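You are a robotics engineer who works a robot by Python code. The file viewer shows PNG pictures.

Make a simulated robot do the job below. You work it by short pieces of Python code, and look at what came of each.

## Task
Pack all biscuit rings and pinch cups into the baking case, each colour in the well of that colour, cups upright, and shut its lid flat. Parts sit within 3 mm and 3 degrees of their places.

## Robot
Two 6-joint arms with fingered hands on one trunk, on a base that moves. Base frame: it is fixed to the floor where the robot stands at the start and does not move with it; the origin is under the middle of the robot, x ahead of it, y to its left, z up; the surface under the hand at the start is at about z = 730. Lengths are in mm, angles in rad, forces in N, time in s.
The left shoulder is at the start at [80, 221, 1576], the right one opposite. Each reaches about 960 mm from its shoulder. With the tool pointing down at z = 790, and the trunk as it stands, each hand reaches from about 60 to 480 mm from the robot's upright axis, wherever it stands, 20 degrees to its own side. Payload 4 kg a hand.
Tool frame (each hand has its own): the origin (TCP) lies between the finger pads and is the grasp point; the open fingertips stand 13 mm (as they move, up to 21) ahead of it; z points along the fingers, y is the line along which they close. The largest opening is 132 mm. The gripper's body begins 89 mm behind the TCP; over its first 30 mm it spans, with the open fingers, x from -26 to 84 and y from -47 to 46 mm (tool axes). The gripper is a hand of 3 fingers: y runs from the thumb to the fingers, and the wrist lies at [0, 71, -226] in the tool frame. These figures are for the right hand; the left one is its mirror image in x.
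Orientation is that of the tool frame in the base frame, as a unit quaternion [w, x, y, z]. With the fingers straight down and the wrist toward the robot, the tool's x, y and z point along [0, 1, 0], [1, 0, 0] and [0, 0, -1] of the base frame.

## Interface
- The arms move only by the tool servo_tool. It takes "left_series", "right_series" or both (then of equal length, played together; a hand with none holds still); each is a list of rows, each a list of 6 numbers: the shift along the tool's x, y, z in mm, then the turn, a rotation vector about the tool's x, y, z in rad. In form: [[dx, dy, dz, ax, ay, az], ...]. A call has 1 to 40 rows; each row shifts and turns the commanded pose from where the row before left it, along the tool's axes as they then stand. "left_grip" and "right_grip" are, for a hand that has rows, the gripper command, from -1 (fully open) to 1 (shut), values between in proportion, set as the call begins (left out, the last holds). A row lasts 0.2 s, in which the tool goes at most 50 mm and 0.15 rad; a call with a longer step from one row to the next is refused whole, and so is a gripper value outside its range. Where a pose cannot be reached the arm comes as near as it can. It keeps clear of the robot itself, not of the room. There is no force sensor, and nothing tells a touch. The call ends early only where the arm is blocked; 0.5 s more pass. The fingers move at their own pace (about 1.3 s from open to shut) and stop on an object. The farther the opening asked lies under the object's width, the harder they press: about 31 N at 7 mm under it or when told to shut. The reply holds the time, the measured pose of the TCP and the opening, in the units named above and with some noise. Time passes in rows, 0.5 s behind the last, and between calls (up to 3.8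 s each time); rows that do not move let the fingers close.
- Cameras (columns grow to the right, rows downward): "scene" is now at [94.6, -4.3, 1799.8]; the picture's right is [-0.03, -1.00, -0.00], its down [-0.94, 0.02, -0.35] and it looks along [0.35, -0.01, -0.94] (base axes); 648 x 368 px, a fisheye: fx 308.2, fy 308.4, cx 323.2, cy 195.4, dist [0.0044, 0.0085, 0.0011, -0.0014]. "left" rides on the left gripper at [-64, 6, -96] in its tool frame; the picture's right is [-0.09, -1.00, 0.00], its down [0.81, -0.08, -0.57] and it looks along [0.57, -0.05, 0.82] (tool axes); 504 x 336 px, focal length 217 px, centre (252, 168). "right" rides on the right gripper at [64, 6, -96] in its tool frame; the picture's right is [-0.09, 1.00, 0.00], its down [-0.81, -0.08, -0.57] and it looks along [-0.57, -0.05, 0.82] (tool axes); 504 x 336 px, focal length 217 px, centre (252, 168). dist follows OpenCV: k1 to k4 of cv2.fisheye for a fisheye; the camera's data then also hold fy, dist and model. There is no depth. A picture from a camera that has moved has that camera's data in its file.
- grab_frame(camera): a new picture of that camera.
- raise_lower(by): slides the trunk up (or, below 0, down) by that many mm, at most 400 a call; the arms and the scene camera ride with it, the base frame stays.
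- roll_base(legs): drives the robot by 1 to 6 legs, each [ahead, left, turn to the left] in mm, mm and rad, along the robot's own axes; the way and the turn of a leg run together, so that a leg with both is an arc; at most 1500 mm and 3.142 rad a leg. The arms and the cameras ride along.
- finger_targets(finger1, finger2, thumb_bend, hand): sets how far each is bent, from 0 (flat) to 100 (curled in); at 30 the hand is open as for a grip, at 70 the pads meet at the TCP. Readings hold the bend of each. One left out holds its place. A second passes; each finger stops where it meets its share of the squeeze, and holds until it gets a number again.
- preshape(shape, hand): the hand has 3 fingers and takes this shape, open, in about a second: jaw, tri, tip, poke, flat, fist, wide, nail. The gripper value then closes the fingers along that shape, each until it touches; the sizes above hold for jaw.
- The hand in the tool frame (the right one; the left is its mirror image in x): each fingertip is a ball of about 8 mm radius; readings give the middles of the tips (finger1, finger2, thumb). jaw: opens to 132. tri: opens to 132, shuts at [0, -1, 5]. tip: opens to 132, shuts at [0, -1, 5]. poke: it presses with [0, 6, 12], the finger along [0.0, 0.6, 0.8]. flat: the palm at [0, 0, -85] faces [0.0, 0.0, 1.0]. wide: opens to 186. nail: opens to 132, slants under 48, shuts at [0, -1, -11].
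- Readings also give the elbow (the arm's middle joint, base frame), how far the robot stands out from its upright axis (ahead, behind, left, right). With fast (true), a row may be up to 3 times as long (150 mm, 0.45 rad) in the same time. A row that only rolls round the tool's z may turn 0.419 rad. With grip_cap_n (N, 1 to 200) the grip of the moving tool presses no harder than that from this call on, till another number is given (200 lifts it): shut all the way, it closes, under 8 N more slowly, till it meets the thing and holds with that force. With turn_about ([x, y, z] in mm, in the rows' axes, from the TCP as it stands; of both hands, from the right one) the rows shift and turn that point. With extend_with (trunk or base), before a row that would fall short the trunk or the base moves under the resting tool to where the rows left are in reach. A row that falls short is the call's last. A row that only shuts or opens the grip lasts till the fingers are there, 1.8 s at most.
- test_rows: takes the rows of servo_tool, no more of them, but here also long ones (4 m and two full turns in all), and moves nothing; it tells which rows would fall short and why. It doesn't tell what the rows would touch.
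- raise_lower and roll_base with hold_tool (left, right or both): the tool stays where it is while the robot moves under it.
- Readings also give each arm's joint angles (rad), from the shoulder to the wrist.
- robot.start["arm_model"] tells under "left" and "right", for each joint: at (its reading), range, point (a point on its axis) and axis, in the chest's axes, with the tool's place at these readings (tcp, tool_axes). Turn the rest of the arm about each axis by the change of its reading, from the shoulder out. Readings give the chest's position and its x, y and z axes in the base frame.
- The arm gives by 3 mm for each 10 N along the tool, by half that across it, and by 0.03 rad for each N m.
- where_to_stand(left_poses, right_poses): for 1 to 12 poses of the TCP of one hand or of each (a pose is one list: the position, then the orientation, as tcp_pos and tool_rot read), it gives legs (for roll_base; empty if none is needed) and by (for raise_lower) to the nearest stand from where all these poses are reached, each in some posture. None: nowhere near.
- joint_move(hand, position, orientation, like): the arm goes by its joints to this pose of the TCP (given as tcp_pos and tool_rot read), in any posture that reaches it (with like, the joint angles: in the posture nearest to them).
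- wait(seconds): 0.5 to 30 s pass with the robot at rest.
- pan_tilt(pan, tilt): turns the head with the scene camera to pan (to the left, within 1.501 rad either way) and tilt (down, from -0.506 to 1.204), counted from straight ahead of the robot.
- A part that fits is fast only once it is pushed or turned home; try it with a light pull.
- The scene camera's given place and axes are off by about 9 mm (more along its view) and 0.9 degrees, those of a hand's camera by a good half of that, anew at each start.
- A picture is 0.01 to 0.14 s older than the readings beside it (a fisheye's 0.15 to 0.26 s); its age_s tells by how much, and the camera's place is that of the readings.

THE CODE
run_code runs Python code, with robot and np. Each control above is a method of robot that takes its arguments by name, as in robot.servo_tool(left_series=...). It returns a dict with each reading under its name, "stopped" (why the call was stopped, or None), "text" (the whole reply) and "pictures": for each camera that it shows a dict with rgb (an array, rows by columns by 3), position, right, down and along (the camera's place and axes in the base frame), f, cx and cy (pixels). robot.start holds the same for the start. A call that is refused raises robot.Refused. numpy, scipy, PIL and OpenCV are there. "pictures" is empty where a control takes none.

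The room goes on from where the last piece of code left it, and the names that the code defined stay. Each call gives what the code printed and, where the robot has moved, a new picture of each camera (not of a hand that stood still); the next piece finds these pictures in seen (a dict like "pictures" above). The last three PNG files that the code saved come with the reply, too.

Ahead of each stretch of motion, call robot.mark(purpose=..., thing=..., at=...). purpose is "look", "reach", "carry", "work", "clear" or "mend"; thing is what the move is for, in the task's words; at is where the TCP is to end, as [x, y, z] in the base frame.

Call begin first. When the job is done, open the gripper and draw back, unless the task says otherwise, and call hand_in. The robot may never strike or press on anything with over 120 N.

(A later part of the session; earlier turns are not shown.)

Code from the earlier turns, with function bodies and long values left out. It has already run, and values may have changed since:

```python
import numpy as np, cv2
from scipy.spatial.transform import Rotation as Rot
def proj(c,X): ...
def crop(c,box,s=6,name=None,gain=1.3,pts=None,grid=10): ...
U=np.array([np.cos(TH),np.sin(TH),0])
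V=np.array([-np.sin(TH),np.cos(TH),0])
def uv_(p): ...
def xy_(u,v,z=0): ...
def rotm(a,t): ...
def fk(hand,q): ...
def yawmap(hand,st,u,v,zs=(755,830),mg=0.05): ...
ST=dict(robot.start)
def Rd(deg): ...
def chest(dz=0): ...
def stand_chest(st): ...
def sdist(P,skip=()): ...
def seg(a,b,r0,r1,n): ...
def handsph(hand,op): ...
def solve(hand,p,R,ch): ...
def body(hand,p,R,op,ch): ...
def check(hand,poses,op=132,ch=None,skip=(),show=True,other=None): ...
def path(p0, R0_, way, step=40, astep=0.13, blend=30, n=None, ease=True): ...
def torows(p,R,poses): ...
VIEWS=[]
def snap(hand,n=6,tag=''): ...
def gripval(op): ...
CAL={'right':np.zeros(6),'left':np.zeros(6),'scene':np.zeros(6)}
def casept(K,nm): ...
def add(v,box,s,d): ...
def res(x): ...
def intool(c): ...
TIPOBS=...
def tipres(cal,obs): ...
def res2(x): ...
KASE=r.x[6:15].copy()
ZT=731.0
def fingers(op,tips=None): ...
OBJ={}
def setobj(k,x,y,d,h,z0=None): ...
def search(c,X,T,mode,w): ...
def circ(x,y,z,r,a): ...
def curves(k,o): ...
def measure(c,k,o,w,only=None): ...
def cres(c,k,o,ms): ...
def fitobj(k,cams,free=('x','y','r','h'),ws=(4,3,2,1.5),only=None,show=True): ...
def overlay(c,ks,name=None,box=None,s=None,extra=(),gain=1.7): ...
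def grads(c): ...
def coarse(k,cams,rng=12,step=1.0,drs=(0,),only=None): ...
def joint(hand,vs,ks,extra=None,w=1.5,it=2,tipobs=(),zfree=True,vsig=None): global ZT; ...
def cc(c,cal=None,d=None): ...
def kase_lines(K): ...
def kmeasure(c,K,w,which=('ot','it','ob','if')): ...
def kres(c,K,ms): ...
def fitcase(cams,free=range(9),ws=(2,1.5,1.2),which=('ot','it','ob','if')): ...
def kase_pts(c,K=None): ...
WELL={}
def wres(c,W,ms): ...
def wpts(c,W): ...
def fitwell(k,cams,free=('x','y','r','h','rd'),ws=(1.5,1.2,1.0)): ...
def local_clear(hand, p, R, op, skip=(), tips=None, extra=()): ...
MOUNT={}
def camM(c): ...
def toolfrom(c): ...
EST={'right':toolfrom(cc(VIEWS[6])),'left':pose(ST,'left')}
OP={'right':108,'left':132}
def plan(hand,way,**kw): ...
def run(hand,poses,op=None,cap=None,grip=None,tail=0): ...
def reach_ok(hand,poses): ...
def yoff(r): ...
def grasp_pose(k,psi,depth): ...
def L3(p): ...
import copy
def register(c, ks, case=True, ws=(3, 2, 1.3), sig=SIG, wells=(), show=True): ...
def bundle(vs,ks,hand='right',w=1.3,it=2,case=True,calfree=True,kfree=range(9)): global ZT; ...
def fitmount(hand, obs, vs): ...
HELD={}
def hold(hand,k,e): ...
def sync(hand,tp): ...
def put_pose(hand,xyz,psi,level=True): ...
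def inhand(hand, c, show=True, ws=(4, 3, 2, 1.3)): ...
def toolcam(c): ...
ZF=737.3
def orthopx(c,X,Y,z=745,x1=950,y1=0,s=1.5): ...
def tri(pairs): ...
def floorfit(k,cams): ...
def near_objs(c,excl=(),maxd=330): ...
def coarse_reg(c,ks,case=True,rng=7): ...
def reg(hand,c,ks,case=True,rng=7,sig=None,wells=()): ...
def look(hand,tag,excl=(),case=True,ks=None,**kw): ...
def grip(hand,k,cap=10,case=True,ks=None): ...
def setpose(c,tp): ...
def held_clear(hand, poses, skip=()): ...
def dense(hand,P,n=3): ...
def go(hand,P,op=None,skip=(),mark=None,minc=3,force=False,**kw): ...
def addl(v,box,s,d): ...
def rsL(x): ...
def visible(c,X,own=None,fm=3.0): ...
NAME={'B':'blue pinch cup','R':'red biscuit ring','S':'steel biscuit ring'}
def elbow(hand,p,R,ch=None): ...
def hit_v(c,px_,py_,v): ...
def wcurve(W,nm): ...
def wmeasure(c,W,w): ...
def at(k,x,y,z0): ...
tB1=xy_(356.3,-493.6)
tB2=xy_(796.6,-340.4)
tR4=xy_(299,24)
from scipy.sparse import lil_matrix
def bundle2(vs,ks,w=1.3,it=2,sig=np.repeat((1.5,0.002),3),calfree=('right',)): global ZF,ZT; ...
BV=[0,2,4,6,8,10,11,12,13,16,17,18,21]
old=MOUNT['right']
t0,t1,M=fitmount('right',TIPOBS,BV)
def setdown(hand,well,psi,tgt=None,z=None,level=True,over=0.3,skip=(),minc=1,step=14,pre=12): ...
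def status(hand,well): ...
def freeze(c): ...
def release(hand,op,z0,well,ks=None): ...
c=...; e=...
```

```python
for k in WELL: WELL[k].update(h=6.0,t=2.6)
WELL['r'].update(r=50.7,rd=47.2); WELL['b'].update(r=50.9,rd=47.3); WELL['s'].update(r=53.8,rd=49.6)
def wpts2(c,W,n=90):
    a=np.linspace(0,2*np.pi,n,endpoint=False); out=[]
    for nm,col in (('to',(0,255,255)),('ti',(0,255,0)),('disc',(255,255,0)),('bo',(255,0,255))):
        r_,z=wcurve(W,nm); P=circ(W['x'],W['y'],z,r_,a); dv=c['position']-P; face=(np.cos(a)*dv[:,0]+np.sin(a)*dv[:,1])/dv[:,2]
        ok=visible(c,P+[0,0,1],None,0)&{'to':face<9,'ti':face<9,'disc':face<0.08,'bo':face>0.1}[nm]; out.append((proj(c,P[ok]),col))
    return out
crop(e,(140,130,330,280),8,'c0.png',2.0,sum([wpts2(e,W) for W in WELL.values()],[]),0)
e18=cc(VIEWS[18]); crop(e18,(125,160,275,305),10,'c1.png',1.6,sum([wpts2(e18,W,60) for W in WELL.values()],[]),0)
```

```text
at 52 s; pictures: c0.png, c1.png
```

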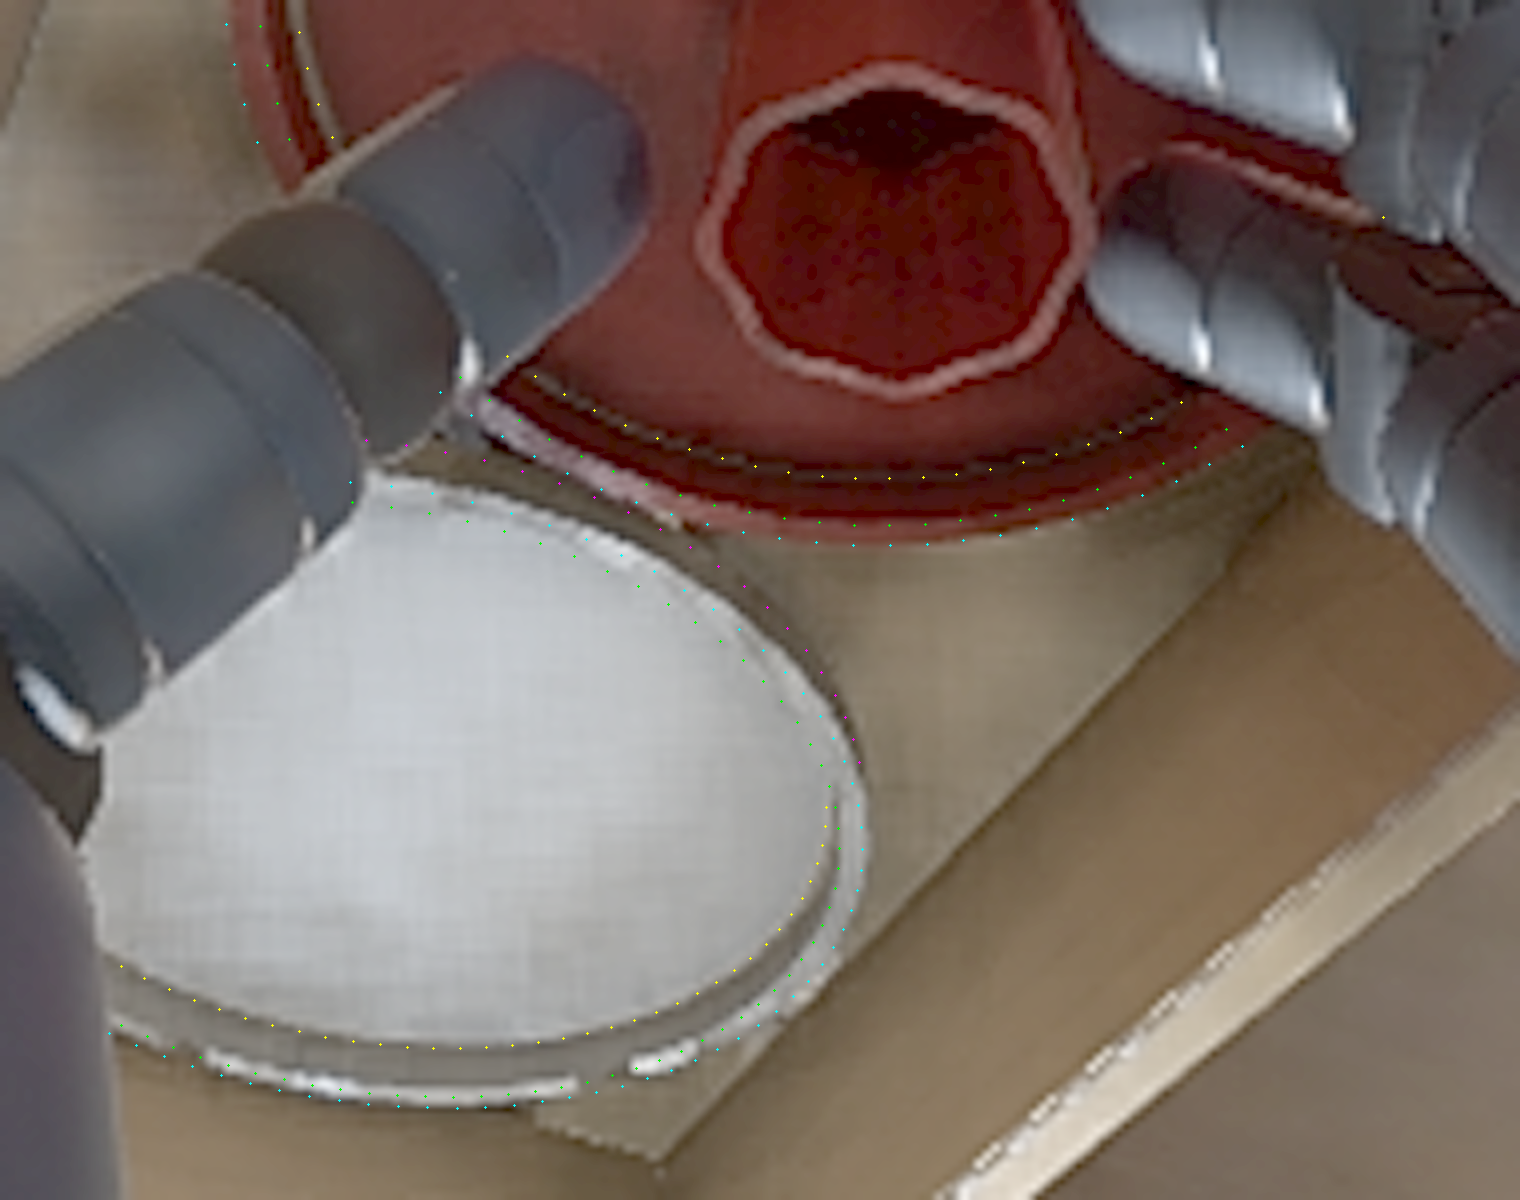

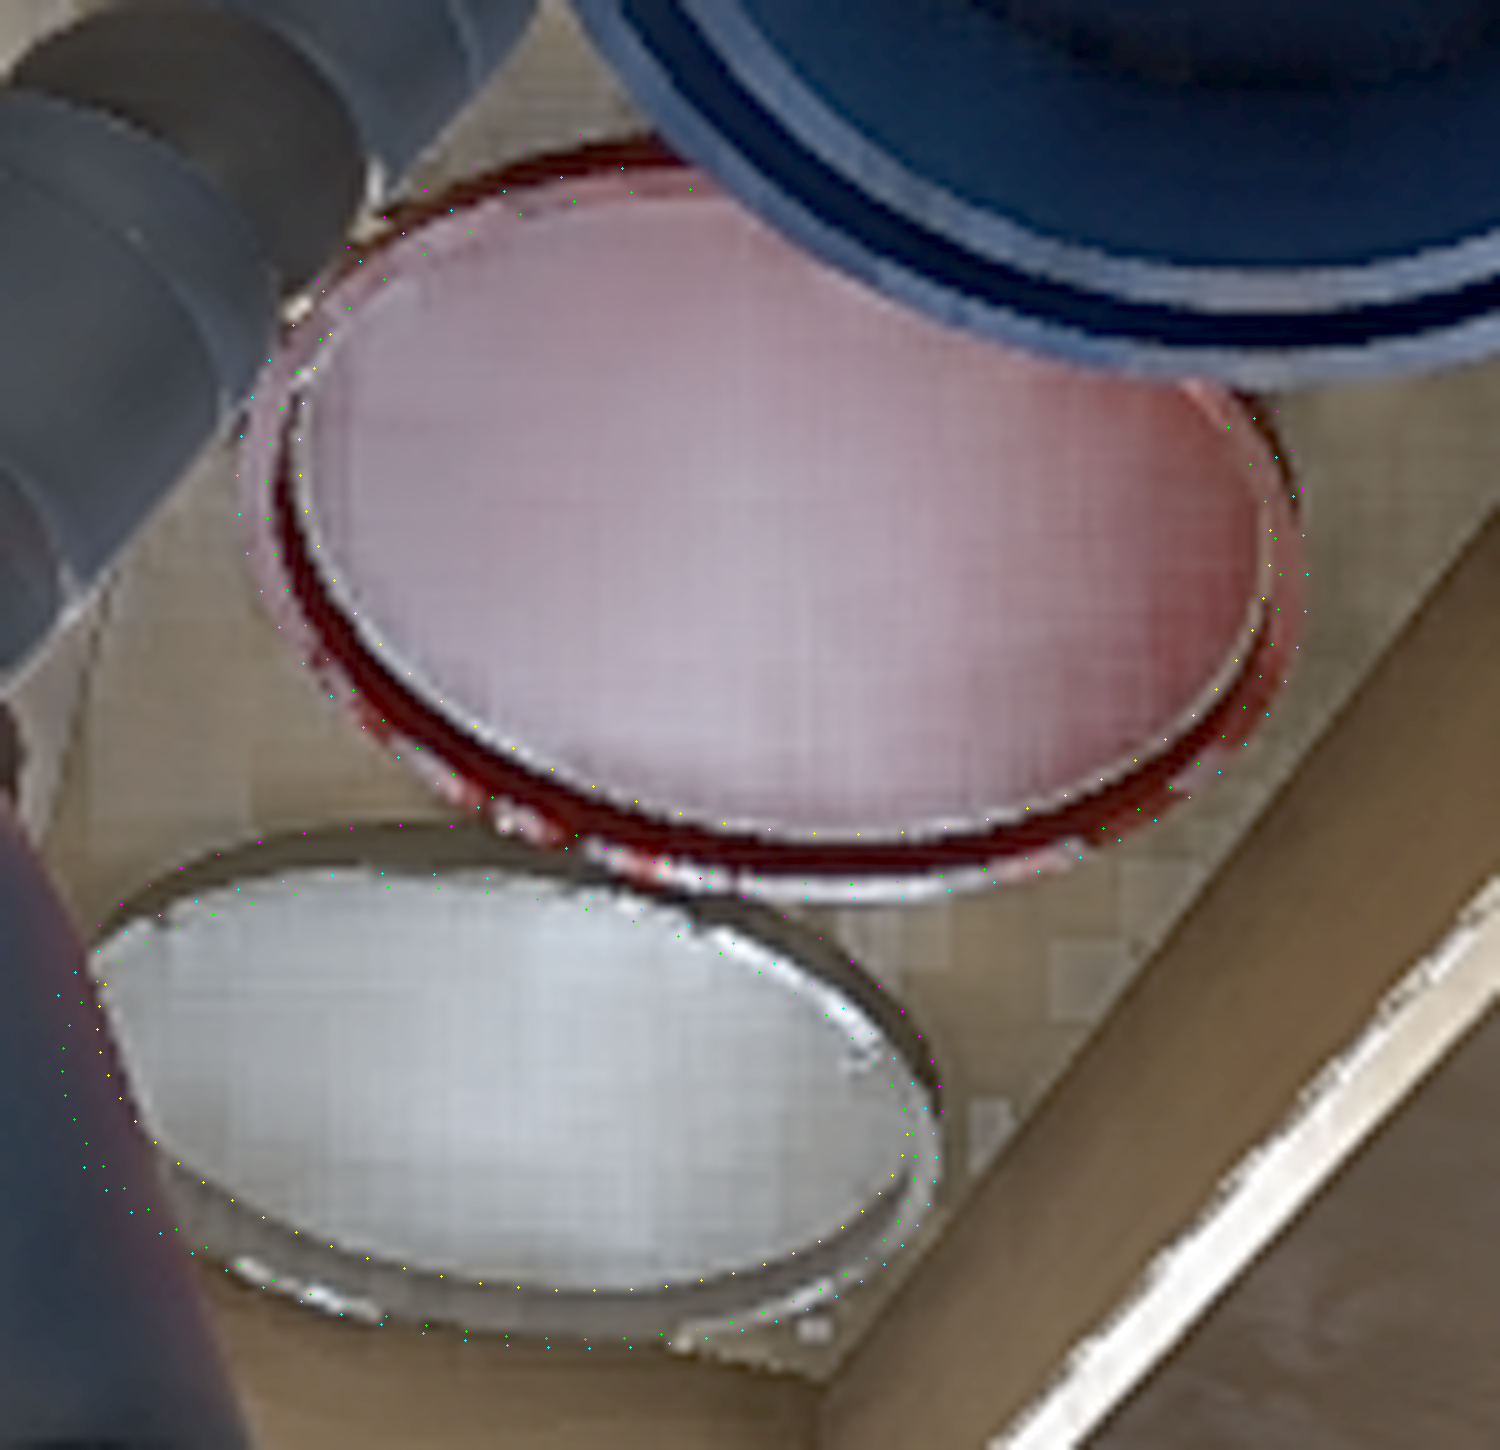

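```python
WELL['s'].update(r=54.0,x=WELL['s']['x']-0.8*U[0],y=WELL['s']['y']-0.8*U[1])
for k in 'brs': fitwell(k,[cc(VIEWS[v]) for v in (0,2,6,16,18,21,22)],free=('x','y','r','rd'),ws=(0.9,0.9))
e=reg('right',VIEWS[22],['B1','B2','R1','S2'],wells=tuple('brs'),rng=2); fitobj('R4',[e],free=('x','y'),only=('top',),ws=(2,2)); print('R4 off',uv_([OBJ['R4']['x']-WELL['r']['x'],OBJ['R4']['y']-WELL['r']['y']]))
VIEWS[20]['dcal']=np.zeros(6)
fitobj('S5',[cc(VIEWS[19]),cc(VIEWS[20])],free=('x','y','r'),ws=(3,2,1.3))
def lift_first(hand,dz=30):
    # straight up and out before the fingers change their opening
    return (EST[hand][0]+[0,0,dz],EST[hand][1])
gp,gR=grasp_pose('S5',170,10); print(local_clear('right',gp,gR,46,('S5',)))
p0=EST['right'][0]
P=plan('right',[(p0+[0,0,55],Rd(125)),(xy_(440,-310,824),Rd(128)),(xy_(405,-150,822),Rd(146)),(gp+[0,0,55]-V*10,Rd(168)),(gp+[0,0,25],gR),(gp,gR)],step=42,blend=20)
if go('right',P,op=46,skip=('S5','R4'),mark=('reach','smallest steel biscuit ring',gp),minc=2):
    c=snap('right',tag='at S5'); e=cc(c); EST['right']=toolfrom(e); coarse('S5',[e],6,0.7); fitobj('S5',[e],free=('x','y','r'),ws=(2,1.3)); o=OBJ['S5']
    print('in tool',(EST['right'][1].T@(np.array([o['x'],o['y'],o['z0']])-EST['right'][0])).round(1))
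    overlay(e,['S5'],'c0.png',(140,50,400,250),5)
```

```text
well b uv [ 538.6 -485.3] in case [-107.8   -0.1] r 50.3 h 6.0 rd 47.1 z0 737.3 med 0.20
well r uv [ 645.7 -486.5] in case [-0.7 -0.1] r 50.4 h 6.0 rd 47.0 z0 737.3 med 0.15
well s uv [ 755.4 -487.7] in case [109.   -0.2] r 53.7 h 6.0 rd 49.8 z0 737.3 med 0.14
registered [ 1.1433 -0.6891 -0.1351 -0.0001 -0.0022 -0.0009] n 633 med 0.15
   tool [ 644.2 -487.5  761.9] minus reading [-1.2  1.  -0.6] tilt [-0.0027  0.0115]
R4 xy 501.7 -632.3 uv [ 644.9 -485.5] d 26.1 h 30.0 z0 737.3 t 1.4 n 58 med 0.41
R4 off [-0.8  1. ]
S5 xy 407.3 -94.1 uv [417.8  11.6] d 31.8 h 30.0 z0 729.6 t 1.4 n 121 med 0.32
[('trayR', 9.7), ('trayin', 16.9), ('block', 19.5)]
right n 22 joint margin 0.19 max step 0.16 [('trayR', (10, 21)), ('table', (12, 21)), ('trayin', (17, 21)), ('block', (20, 21)), ('lid', (21, 21))]
   finger clearance ('lside', 9.7) held clearance (99,)
every row is in reach
right t 57.9 at [420.1   9.7 756. ] yaw 170.5 read-plan [ 0.7 -2.   1.4] [0.001 0.006 0.009] op 46.3 chest z 1297.7
view 23 right at S5 tcp [420.1   9.7 756. ] yaw 170.5 tilt [-0.0055  0.0012] op 46.3 cam in tool [ 64.1   7.5 -96.1]
S5 xy 406.2 -93.6 uv [416.7  11.9] d 31.9 h 30.0 z0 729.6 t 1.4 n 113 med 0.13
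in tool [-1.9  0.8 26.8]
at 58 s; pictures: scene, right, c0.png
```

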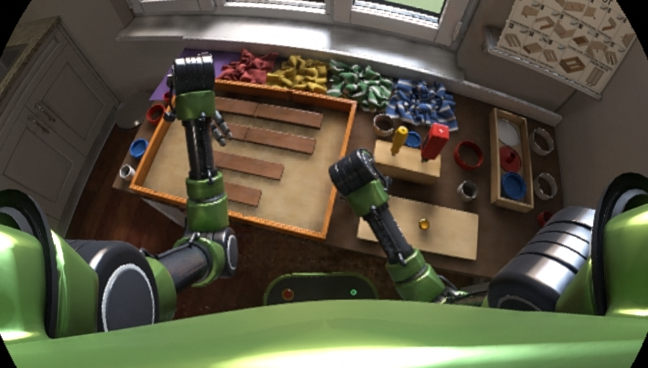

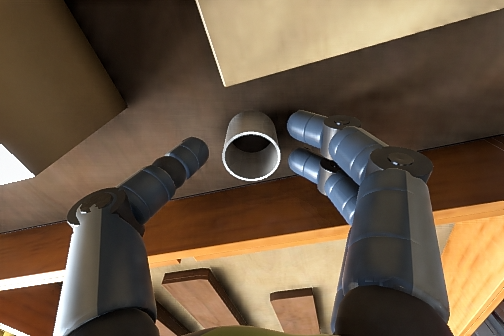

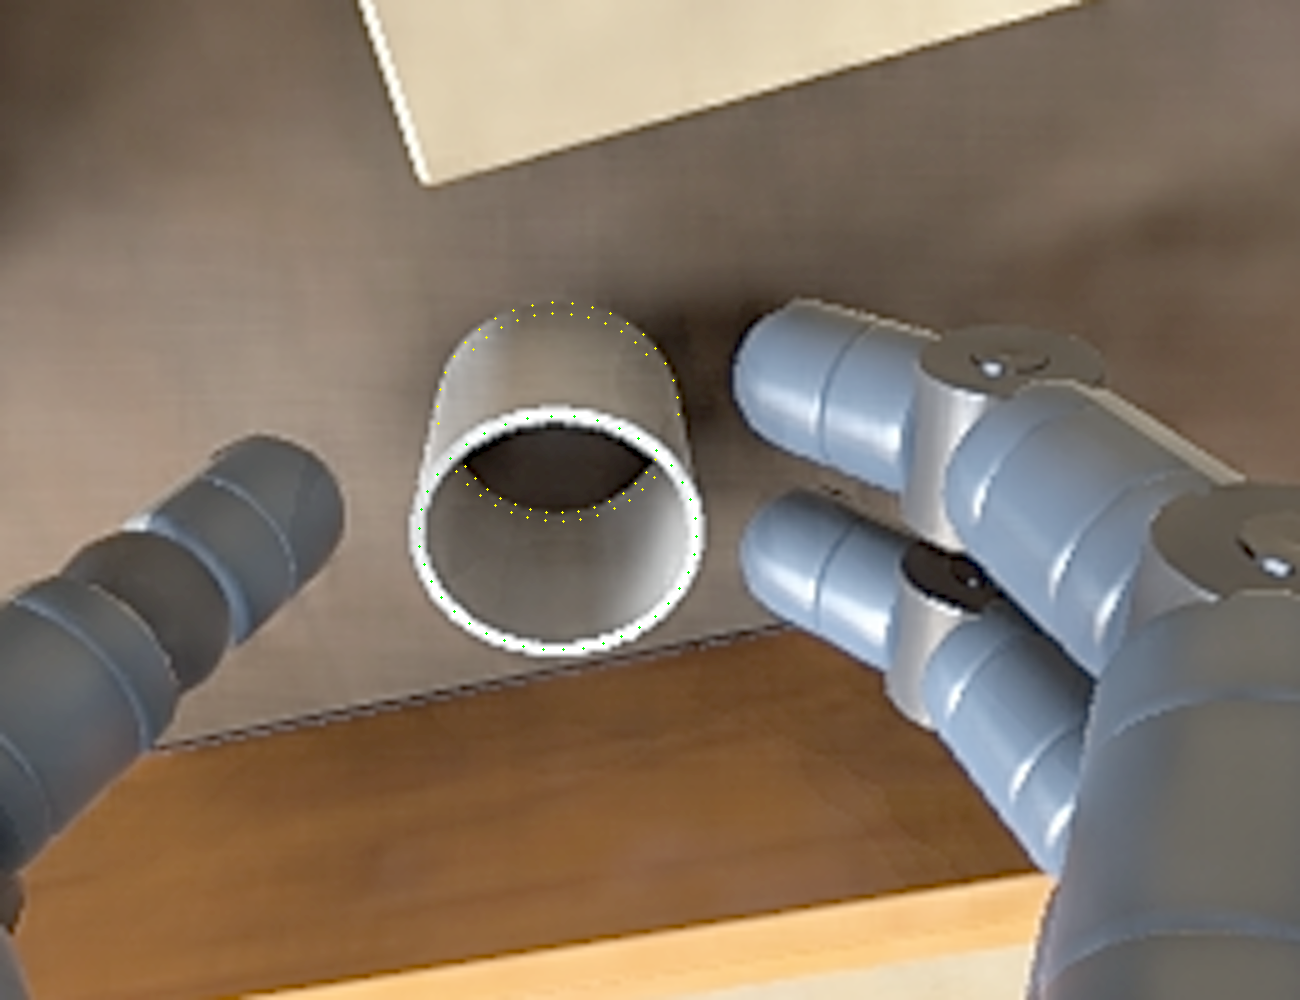

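```python
for k,o in OBJ.items():
    if k[0]!='B': o['t']=1.6
def grip(hand,k,cap=8):
    z0=OBJ[k]['z0']; run(hand,[],grip=1.0,cap=cap,tail=1); OP[hand]=2*OBJ[k]['r']-3
    print('   tips',ST[hand+'_fingertips'])
    c=snap(hand,tag=k+' gripped'); e=setpose(c,EST[hand]); coarse(k,[e],5,0.7); fitobj(k,[e],free=('x','y','z0'),ws=(2.5,1.8,1.3)); hold(hand,k,e); OBJ[k]['good']=False
    c.pop('dcal'); return c,e
c,e=grip('right','S5')
p0=EST['right'][0]; W=WELL['s']
hp,hR=put_pose('right',[W['x'],W['y'],765],132)
P=plan('right',[(p0+[0,0,62]-V*6,Rd(168)),(xy_(405,-150,824),Rd(146)),(xy_(470,-320,824),Rd(130)),(hp+[0,0,30]-U*15,hR),(hp,hR)],step=42,blend=22)
if go('right',P,mark=('carry','smallest steel biscuit ring',hp-[0,0,28])):
    c,e=look('right','S5 over well',wells=tuple('brs')); im=inhand('right',c); status('right','s')
    overlay(e,['S5','R4'],'c0.png',(60,0,440,280),4,extra=[kase_pts(e)]+sum([wpts2(e,W,60) for W in WELL.values()],[]),gain=1.6)
```

```text
right t 59.3 at [420.4   9.7 756. ] yaw 170.4 read-plan [ 2.9 -0.9 -0.3] [-0.004 -0.     0.   ] op 27.9 chest z 1297.7
   tips [[12.1, 20.9, 5.0], [-12.4, 23.5, 5.2], [0.1, -21.3, 3.3]]
view 24 right S5 gripped tcp [420.4   9.7 756. ] yaw 170.4 tilt [-0.0089 -0.001 ] op 27.9 cam in tool [ 64.6   7.7 -95.9]
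S5 xy 405.3 -93.4 uv [415.7  11.7] d 31.9 h 30.0 z0 730.8 t 1.6 n 98 med 0.32
held S5 bottom in tool [-1.6  1.7 25.6] axis [ 0.001  0.01  -1.   ]
right n 24 joint margin 0.20 max step 0.18 [('trayR', (13, 0)), ('table', (17, 0)), ('lid', (20, 0)), ('block', (21, 0)), ('trayin', (21, 0))]
   finger clearance ('trayR', 12.4) held clearance (17.6, 'lid', 4)
every row is in reach
right t 65.4 at [ 754.9 -492.8  793.3] yaw 131.8 read-plan [-1.3 -2.4  2.7] [ 0.003 -0.007 -0.004] op 26.6 chest z 1297.8
view 25 right S5 over well tcp [ 754.9 -492.8  793.3] yaw 131.8 tilt [0.0015 0.0107] op 26.6 cam in tool [ 62.9   7.4 -93.5]
registered [-0.4733 -0.4429 -0.6969 -0.0022 -0.0002  0.0029] n 379 med 0.26
   tool [ 753.8 -491.1  791.5] minus reading [-0.6  1.9 -1.8] tilt [0.0028 0.0129]
registered [-0.8563 -0.9348 -1.0905 -0.0051  0.007   0.0091] n 91 med 0.14
in hand S5 bottom [-1.8  0.9 25.8] axis [-0.012  0.019 -1.   ]
    S5 off well (u,v,z) [-0.9 -1.2 28.4] axis [-0.001  0.01   1.   ]
at 65 s; pictures: scene, right, c0.png
```

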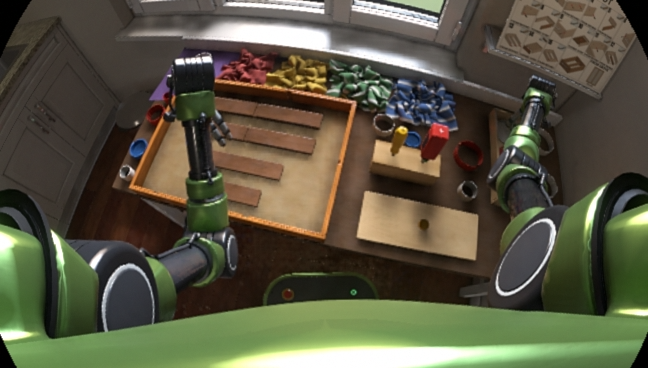

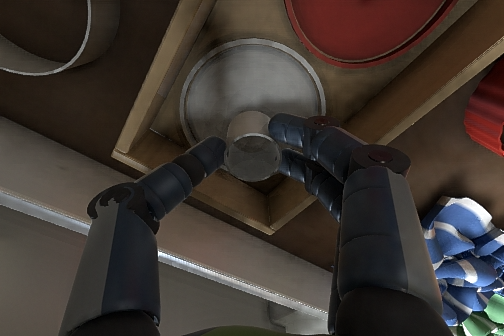

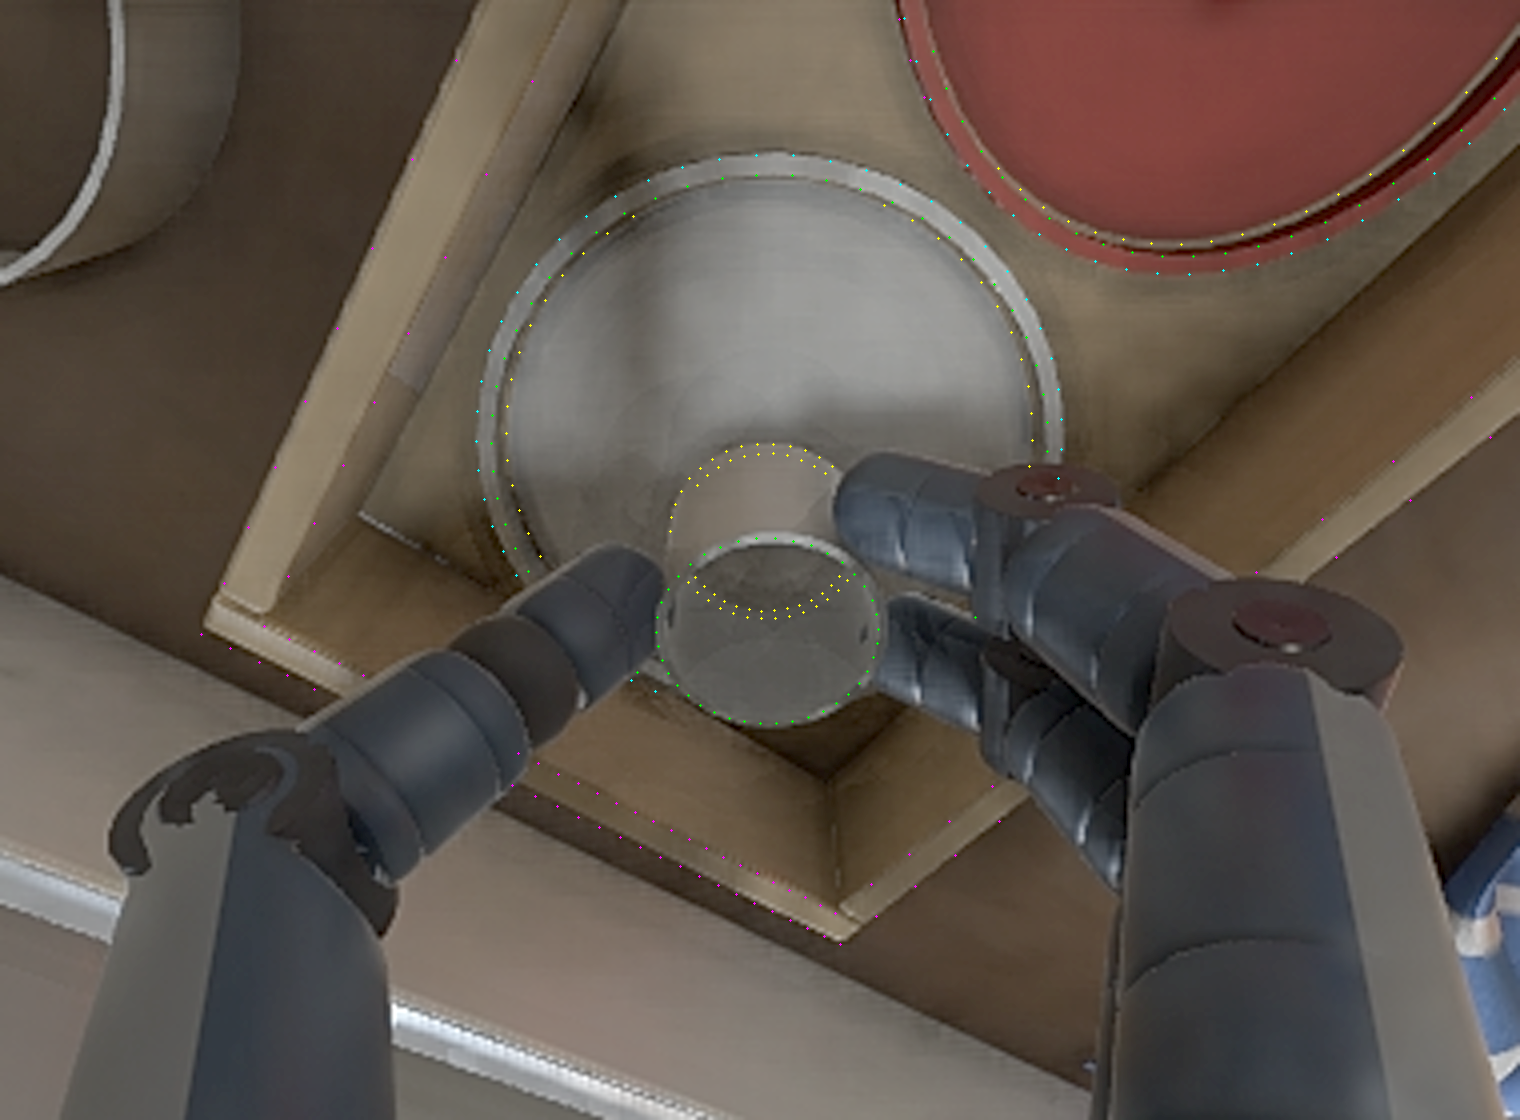

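```python
import inspect
def wmeasure(c,W,w):
    out=[]; sz=W['r']*c['f']/np.linalg.norm(c['position']-[W['x'],W['y'],W['z0']]); a=np.linspace(0,2*np.pi,int(np.clip(sz*2.5,40,160)),endpoint=False)
    for nm in ('to','bo','disc','ti'):
        if nm=='ti' and sz<45: continue
        if nm=='disc' and W['c']=='s': continue
        r_,z=wcurve(W,nm); X=circ(W['x'],W['y'],z,r_,a); ok=visible(c,X+[0,0,1.]); dv=c['position']-X; face=(np.cos(a)*dv[:,0]+np.sin(a)*dv[:,1])/dv[:,2]
        ok&={'to':(face<0.02)|(face>0.35),'bo':face>0.35,'disc':face<0.05,'ti':(face<-0.25)|((face<0.02)&(W['c']=='s'))}[nm]
        if ok.sum()<3: continue
        b=a[ok]; q,n,s=search(c,X[ok],np.c_[-np.sin(b),np.cos(b),0*b],2.5 if nm=='disc' else 'edge',min(w,1.3)); g=s>1.2
        if g.sum()>2: out.append((nm,b[g],q[g],n[g],np.minimum(s[g]/5,1)**.5))
    return out
def snapshot(c):
    hk=[H['k'] for H in HELD.values()]; c['objs']={k:(dict(o) if (k in hk or not o.get('good')) else o) for k,o in OBJ.items()}
def detach(k):
    # before a piece moves, older views keep a copy of where it was
    for c_ in VIEWS:
        if 'objs' in c_ and c_['objs'].get(k) is OBJ[k]: c_['objs'][k]=dict(OBJ[k])
snapshot(VIEWS[25]); O=dict(OBJ); O['S5']=at('S5',406,-93,ZT); VIEWS[22]['objs']=O; O=dict(O); O['R4']=at('R4',OBJ['R4']['x'],OBJ['R4']['y'],768); VIEWS[21]['objs']=O
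for v in (0,2,4,6,8,10,11,12,13,14,16,17,18): VIEWS[v]['objs']['S5']=at('S5',406,-93,ZT)
VIEWS[14]['dcal']=np.zeros(6); register(VIEWS[14],['R1'])
BV=[0,2,4,6,8,10,11,12,13,14,16,17,18,21,22,25]
bundle2(BV,['R1','R2','R3','S1','S2','S3'],w=2.2,it=1,sig=np.repeat((0.9,0.0015),3)); bundle2(BV,['R1','R2','R3','S1','S2','S3'],w=1.3,it=2,sig=np.repeat((0.9,0.0015),3))
e=cc(VIEWS[25]); overlay(e,['S5','R4'],'c0.png',(60,0,440,280),4,extra=[kase_pts(e)]+sum([wpts2(e,W,60) for W in WELL.values()],[]),gain=1.6)
```

```text
registered [ 0.4121 -0.1029 -0.6762  0.0002  0.0004  0.0001] n 20 med 0.57
cal [ 3.4194  5.1789 -5.9391 -0.0085 -0.0051 -0.0058] [ 2.7972 -0.7019 -3.9473 -0.0109  0.0042 -0.0015] ZT 729.6
0 [-0.003   0.7423 -0.4597 -0.0007  0.0008  0.0001] 851 med 0.14
2 [-0.0159 -0.3821 -0.651  -0.     -0.0002 -0.    ] 1042 med 0.16
4 [-0.3956  0.6774  0.3755 -0.0007  0.0002 -0.0001] 1047 med 0.17
6 [ 0.3355 -0.432   0.6848  0.0007  0.      0.0006] 1052 med 0.17
8 [-0.2538 -0.6271 -0.1662 -0.0008  0.0001  0.0005] 396 med 0.25
10 [-0.5777  0.4245  0.1401 -0.0008 -0.0006 -0.0005] 663 med 0.15
11 [-0.1451  0.5757  1.2885  0.0009  0.0004 -0.0001] 533 med 0.12
12 [ 0.4618 -0.8143 -0.2596 -0.0001  0.0011 -0.0008] 515 med 0.15
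13 [ 0.4662 -0.8177 -0.2849 -0.0002  0.0009 -0.001 ] 507 med 0.13
14 [ 0.3441 -0.0631 -0.3738  0.0001  0.0003  0.0001] 20 med 0.49
16 [ 0.4851  0.1286  0.5913  0.0008 -0.0005 -0.0001] 852 med 0.14
17 [-0.7927  0.8898 -0.2701 -0.     -0.0009 -0.    ] 800 med 0.14
18 [-0.7898  0.8029 -0.284  -0.0001 -0.0009 -0.0001] 822 med 0.15
21 [ 0.4275 -0.5191  0.0451  0.0011  0.0004  0.0012] 646 med 0.16
22 [ 0.7509 -0.5675  0.0741  0.0002 -0.0007 -0.0008] 637 med 0.18
25 [-0.2805 -0.0179 -0.4552 -0.0003 -0.0004  0.0009] 412 med 0.24
R1 uv [ 614.4 -327.6] d 92.4 h 29.9
R2 uv [ 362.2 -632. ] d 81.3 h 29.9
R3 uv [ 461.2 -627.4] d 48.3 h 29.8
S1 uv [ 762.2 -640.4] d 98.1 h 29.8
S2 uv [ 580.  -634.8] d 87.1 h 29.9
S3 uv [ 491.1 -327. ] d 54.1 h 30.0
case uv [ 646.2 -486.3] ang -15.24 [173.   67.7 776.1 730.5   7.6 737.1]
well b [ 538.8 -485.2] in case [-107.4   -0.1] r 50.3 rd 47.0 h 6.0 z0 737.2
well r [ 645.8 -486.4] in case [-0.4 -0.1] r 50.3 rd 47.0 h 6.0 z0 737.2
well s [ 755.  -487.6] in case [108.8  -0.1] r 53.4 rd 49.8 h 6.0 z0 737.2
cal [ 3.4369  5.1992 -5.9358 -0.0085 -0.0051 -0.0058] [ 2.7972 -0.7019 -3.9473 -0.0109  0.0042 -0.0015] ZT 729.6
0 [-0.0123  0.7483 -0.4547 -0.0006  0.0009  0.0001] 852 med 0.14
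2 [-0.0073 -0.3697 -0.6366  0.0001 -0.0002 -0.0001] 1034 med 0.16
4 [-0.3977  0.6577  0.3341 -0.0007  0.0003 -0.0002] 1047 med 0.16
6 [ 0.3319 -0.4249  0.6933  0.0007  0.0001  0.0006] 1050 med 0.17
8 [-0.2236 -0.6458 -0.1673 -0.0009 -0.0001  0.0006] 400 med 0.23
10 [-0.5746  0.4637  0.1313 -0.0007 -0.0005 -0.0005] 658 med 0.13
11 [-0.1574  0.5746  1.2678  0.001   0.0004 -0.0001] 533 med 0.11
12 [ 0.4682 -0.8078 -0.2849 -0.      0.001  -0.0007] 512 med 0.14
13 [ 0.4518 -0.8322 -0.2966 -0.0002  0.001  -0.001 ] 503 med 0.13
14 [ 0.3439 -0.0722 -0.3781  0.0001  0.0003  0.0001] 20 med 0.51
16 [ 0.4957  0.1245  0.5809  0.0007 -0.0005 -0.0001] 841 med 0.14
17 [-0.8226  0.9028 -0.2659  0.     -0.0009  0.    ] 778 med 0.14
18 [-0.814   0.8048 -0.2539 -0.0002 -0.0009 -0.0001] 800 med 0.15
21 [ 0.4111 -0.5364  0.0701  0.0009  0.0004  0.0013] 643 med 0.16
22 [ 0.7574 -0.5364  0.1087  0.0002 -0.0008 -0.0007] 633 med 0.18
25 [-0.2502 -0.0512 -0.449  -0.0004 -0.0005  0.0007] 415 med 0.23
R1 uv [ 614.5 -327.6] d 92.4 h 29.9
R2 uv [ 362.2 -632. ] d 81.2 h 29.9
R3 uv [ 461.2 -627.4] d 48.3 h 29.8
S1 uv [ 762.2 -640.4] d 98.1 h 29.8
S2 uv [ 580.  -634.8] d 87.1 h 29.9
S3 uv [ 491.1 -327. ] d 54.1 h 30.0
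case uv [ 646.1 -486.3] ang -15.24 [173.   67.7 776.1 730.5   7.6 737. ]
well b [ 538.8 -485.2] in case [-107.3   -0.1] r 50.3 rd 46.8 h 6.0 z0 737.2
well r [ 645.8 -486.4] in case [-0.3 -0.1] r 50.3 rd 47.0 h 6.0 z0 737.2
well s [ 755.  -487.6] in case [108.8  -0.1] r 53.4 rd 49.8 h 6.0 z0 737.2
at 65 s; pictures: c0.png
```

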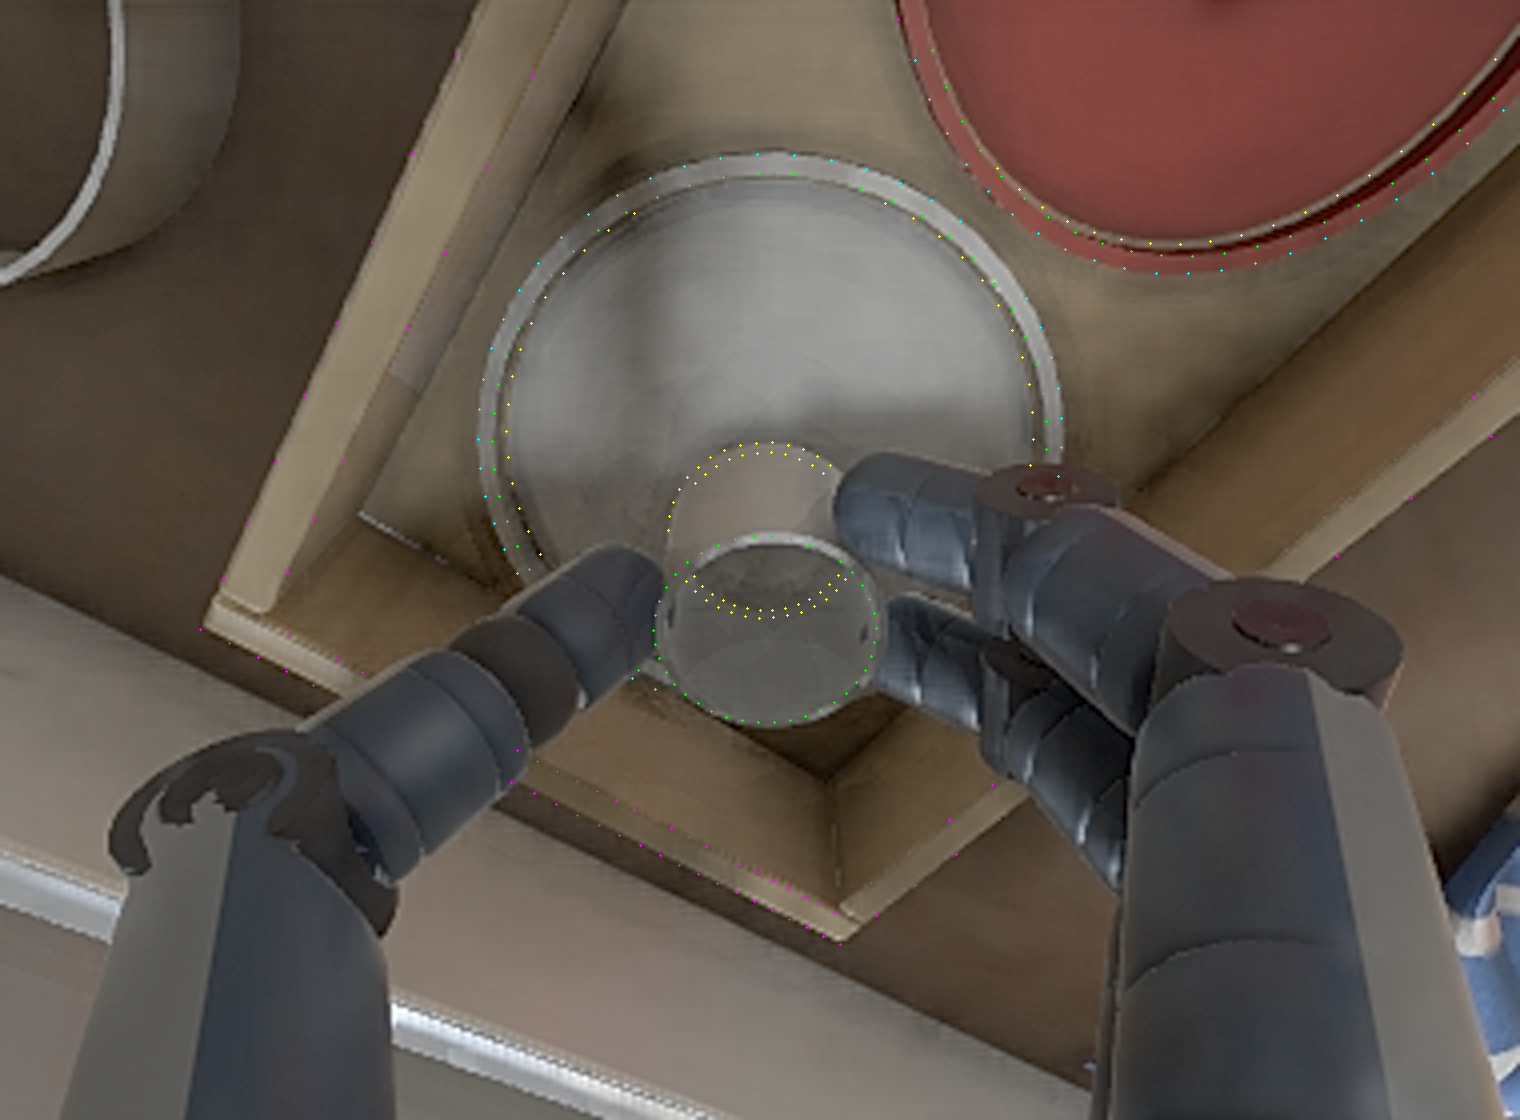

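```python
c=VIEWS[25]; EST['right']=toolfrom(cc(c)); sync('right',EST['right']); status('right','s')
if setdown('right','s',132):
    c,e=release('right',37,ZF,'s'); snapshot(c)
    overlay(e,['S5'],'c0.png',(60,0,440,280),4,extra=[kase_pts(e)]+sum([wpts2(e,W,60) for W in WELL.values()],[]),gain=1.6)
```

```text
S5 off well (u,v,z) [-0.5 -1.  28.5] axis [0.    0.012 1.   ]
right n 4 joint margin 0.40 max step 0.04 [('table', (19, 3)), ('ledge', (43, 0)), ('board', (69, 0)), ('upstand', (75, 2)), ('redtool', (119, 0))]
   finger clearance ('lside', 17.2) held clearance (37.6, 'far', 11)
every row is in reach
right t 66.7 at [ 756.  -489.8  764. ] yaw 131.7 read-plan [ 1.6 -0.2  1.3] [-0.004  0.002 -0.006] op 26.9 chest z 1297.9
right t 67.9 at [ 755.6 -490.6  763.7] yaw 132.4 read-plan [ 1.  -0.9  1. ] [-0.     0.003  0.006] op 37.0 chest z 1297.8
view 26 right S5 released tcp [ 755.6 -490.6  763.7] yaw 132.4 tilt [-0.0014  0.0223] op 37.0 cam in tool [ 64.    7.1 -95.5]
registered [-1.0803 -0.4187  0.4414  0.0003  0.0022 -0.0011] n 431 med 0.25
   tool [ 754.6 -489.9  762.9] minus reading [-0.8  0.9 -0.8] tilt [-0.0008  0.0217]
S5 xy 608.4 -662.1 uv [ 755.6 -487.3] d 31.9 h 30.0 z0 737.2 t 1.6 n 62 med 0.19
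   >> S5 off well (u,v) [0.7 0.3] tips [[12.9, 26.8, 4.9], [-11.7, 27.4, 4.3], [0.2, -26.9, 3.9]]
at 68 s; pictures: scene, right, c0.png
```

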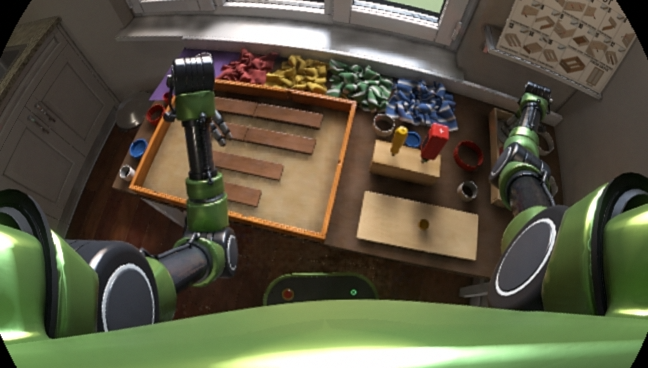

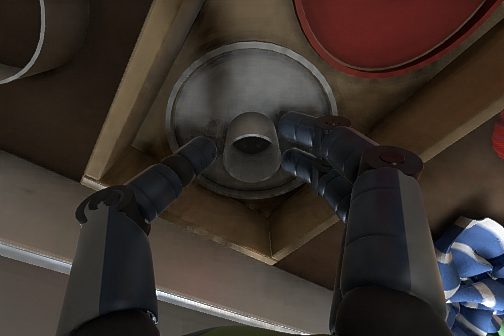

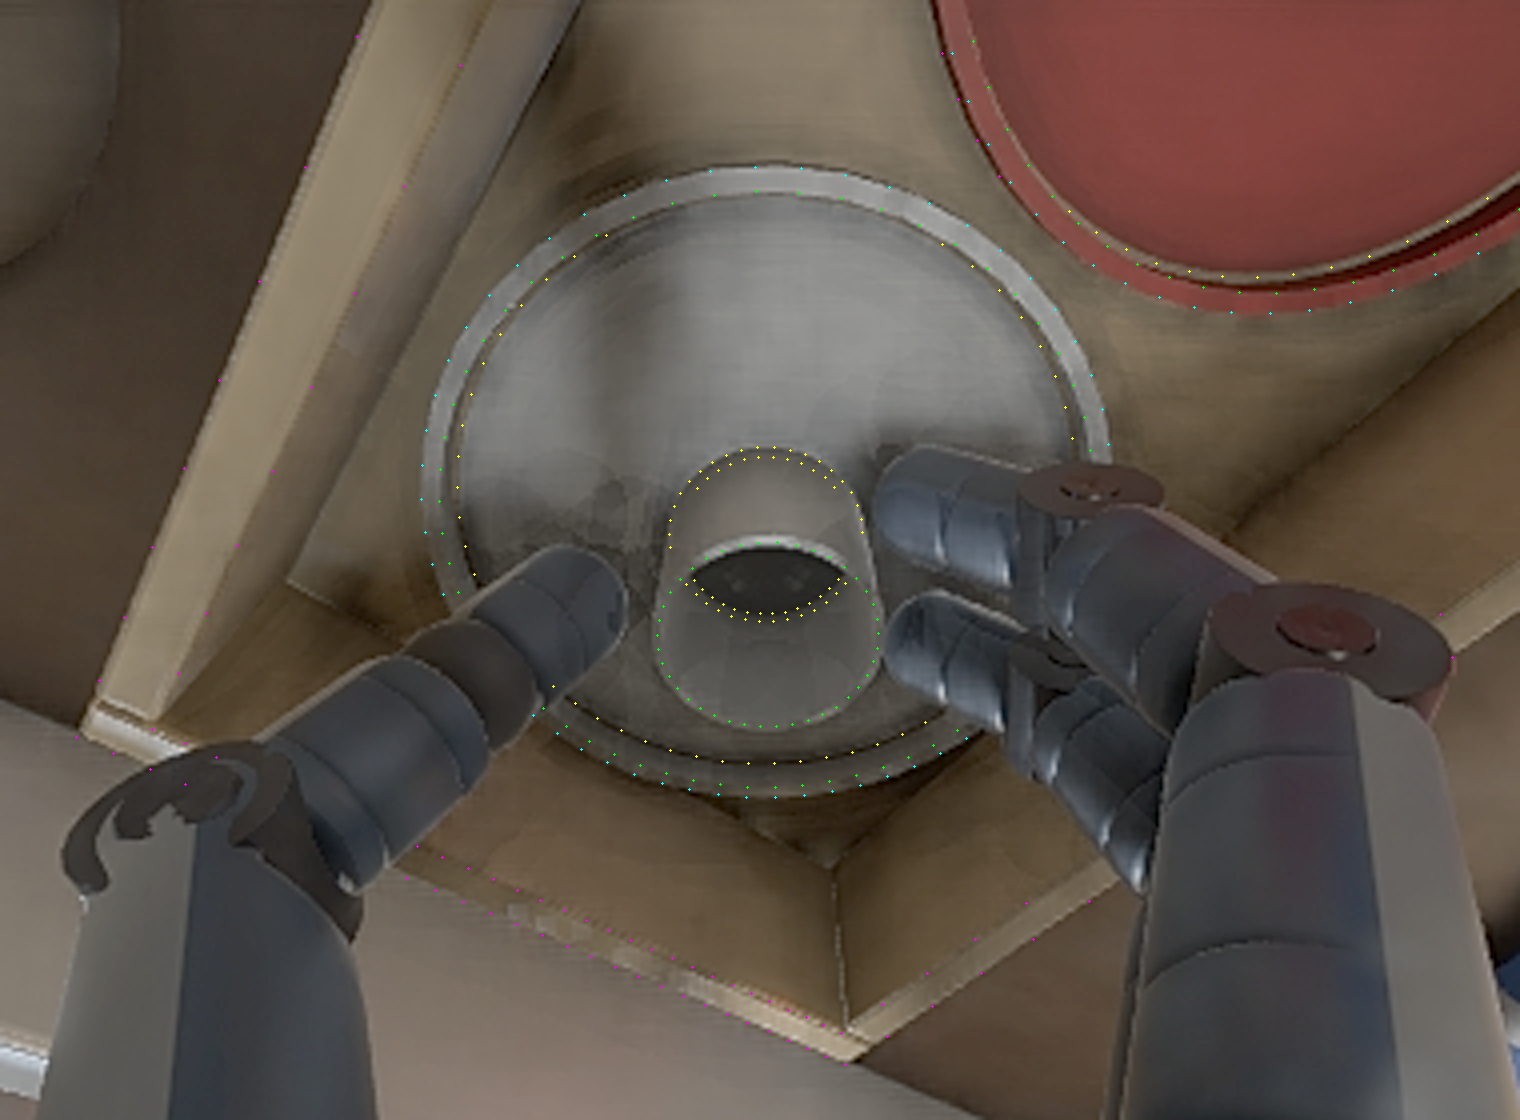

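```python
def fkw(hand,q,ch=None):
    ch=ch or chest(); a,b,_=fk(hand,q); return ch[1]@a+ch[0],ch[1]@b
def ease_s(n,a=0.15):
    t=np.arange(1,n+1)/n; vm=1/(1-a); return np.where(t<a,vm*t*t/(2*a),np.where(t>1-a,1-vm*(1-t)**2/(2*a),vm*(t-a/2)))
STL=(10,490,14.6,1298)
def to_now(st,p,R):
    # a pose at stand st, as it lies when ridden back to the present stand
    o1,C1=stand_chest(st); x,y,h=ST['robot x, y, heading']; C0=rotm([0,0,1],h); o0=np.array([x,y,st[3]])+C0@[5,0,0]
    return o0+C0@C1.T@(p-o1),C0@C1.T@R
for k,hand in (('S7','right'),('R6','left')):
    o=OBJ[k]; print(k,hand,yawmap(hand,STL,*uv_([o['x'],o['y']]),zs=(755,830)))
STR=(55,-320,-12,1298)
for k,p in {'Wr':(646,-486),'Ws':(755,-488),'Wb':(539,-485),'S4':(647,-43),'B3':(616,-137),'R3':(461,-627),'S3':(491,-327)}.items(): print('%4s'%k,'R',yawmap('right',STR,*p,zs=(762,820)),'  L',yawmap('left',STR,*p,zs=(762,820)))
o=OBJ['S7']; rp,rR=to_now(STL,np.array([o['x'],o['y'],850]),Rd(178)); print(uv_(rp))
lp=np.array([430,540,890.]); lR=Rd(14.6+43+105)
q0=solve('left',*EST['left'],chest())[0]; q1,mg=solve('left',lp,lR,chest()); print(q0.round(2),q1.round(2),mg)
n=40
PL=[fkw('left',q0+(q1-q0)*s) for s in ease_s(n,0.1)]
p0=EST['right'][0]
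PR=plan('right',[(p0+[0,0,52],Rd(132)),(xy_(470,-320,826),Rd(130)),(xy_(395,-150,830),Rd(146)),(xy_(330,60,850),Rd(170)),(rp,rR)],n=n,blend=25)
check('left',PL,132); print([uv_(p) for p,R in PL[::4]]); print(np.linalg.norm(np.array(torows(*EST['left'],PL))[:,3:],axis=1).max(),np.linalg.norm(np.array(torows(*EST['left'],PL))[:,:3],axis=1).max())
check('right',PR,56,other=[body('left',p,R,132,chest())[0] for p,R in PL])
print(robot.test_rows(left_series=torows(*EST['left'],PL),right_series=torows(*EST['right'],PR))['text'])
```

```text
S7 right *****-..-|-******..|.........|........*|
R6 left .--******|**.......|........*|*******-.|
  Wr R ..--*****|**.......|.........|********-|   L ********.|.........|....*****|***--..-*|
  Ws R ..-*****.|.........|.........|...*****-|   L ***......|.........|.........|****-..--|
  Wb R ..--*****|*........|.........|..******-|   L *****....|.........|....*****|**--..--*|
  S4 R .........|.........|.........|.........|   L ..--*****|*........|.........|.*******-|
  B3 R **-..--**|**.......|.........|......***|   L .--******|.........|.........|.******-.|
  R3 R --******.|.........|.........|******-..|   L *****....|.........|..*******|*-..--***|
  S3 R *-..--***|***......|.........|....*****|   L *****....|.........|.......**|****-..--|
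[303.1 229.7 850. ]
[ 0.01  0.23  0.    2.05 -0.47 -1.72 -2.57] [ 0.88  0.33  0.    1.84  0.75 -1.94  2.07] 0.06469597189954923
left n 40 joint margin 0.06 max step 0.13 [('trayL', (88, 31)), ('trayN', (100, 36)), ('trayin', (115, 31)), ('table', (140, 31)), ('trayF', (196, 10))]
[array([448.5, 401.9, 909.9]), array([474.7, 400.8, 909.5]), array([509.3, 420.1, 923.7]), array([530.2, 465. , 944.4]), array([528. , 527.4, 959.4]), array([500. , 592.6, 960.6]), array([451.1, 644. , 946.3]), array([391.8, 669.8, 922.4]), array([334.4, 666.3, 899.6]), array([290. , 640.7, 889.5])]
0.14483106384556083 18.300491173804527
right n 40 joint margin 0.14 max step 0.15 [('table', (21, 0)), ('block', (37, 20)), ('redtool', (39, 21)), ('ledge', (40, 3)), ('knob', (44, 20))]
every row is in reach
left fingertips at the last pose, as now bent (base frame): [[374.0, 589.0, 885.0], [361.0, 569.0, 885.0], [494.0, 500.0, 886.0]]
right fingertips at the last pose, as now bent (base frame): [[326.0, 141.0, 843.0], [332.0, 164.0, 843.0], [381.0, 137.0, 844.0]]
at 68 s; pictures: scene
```

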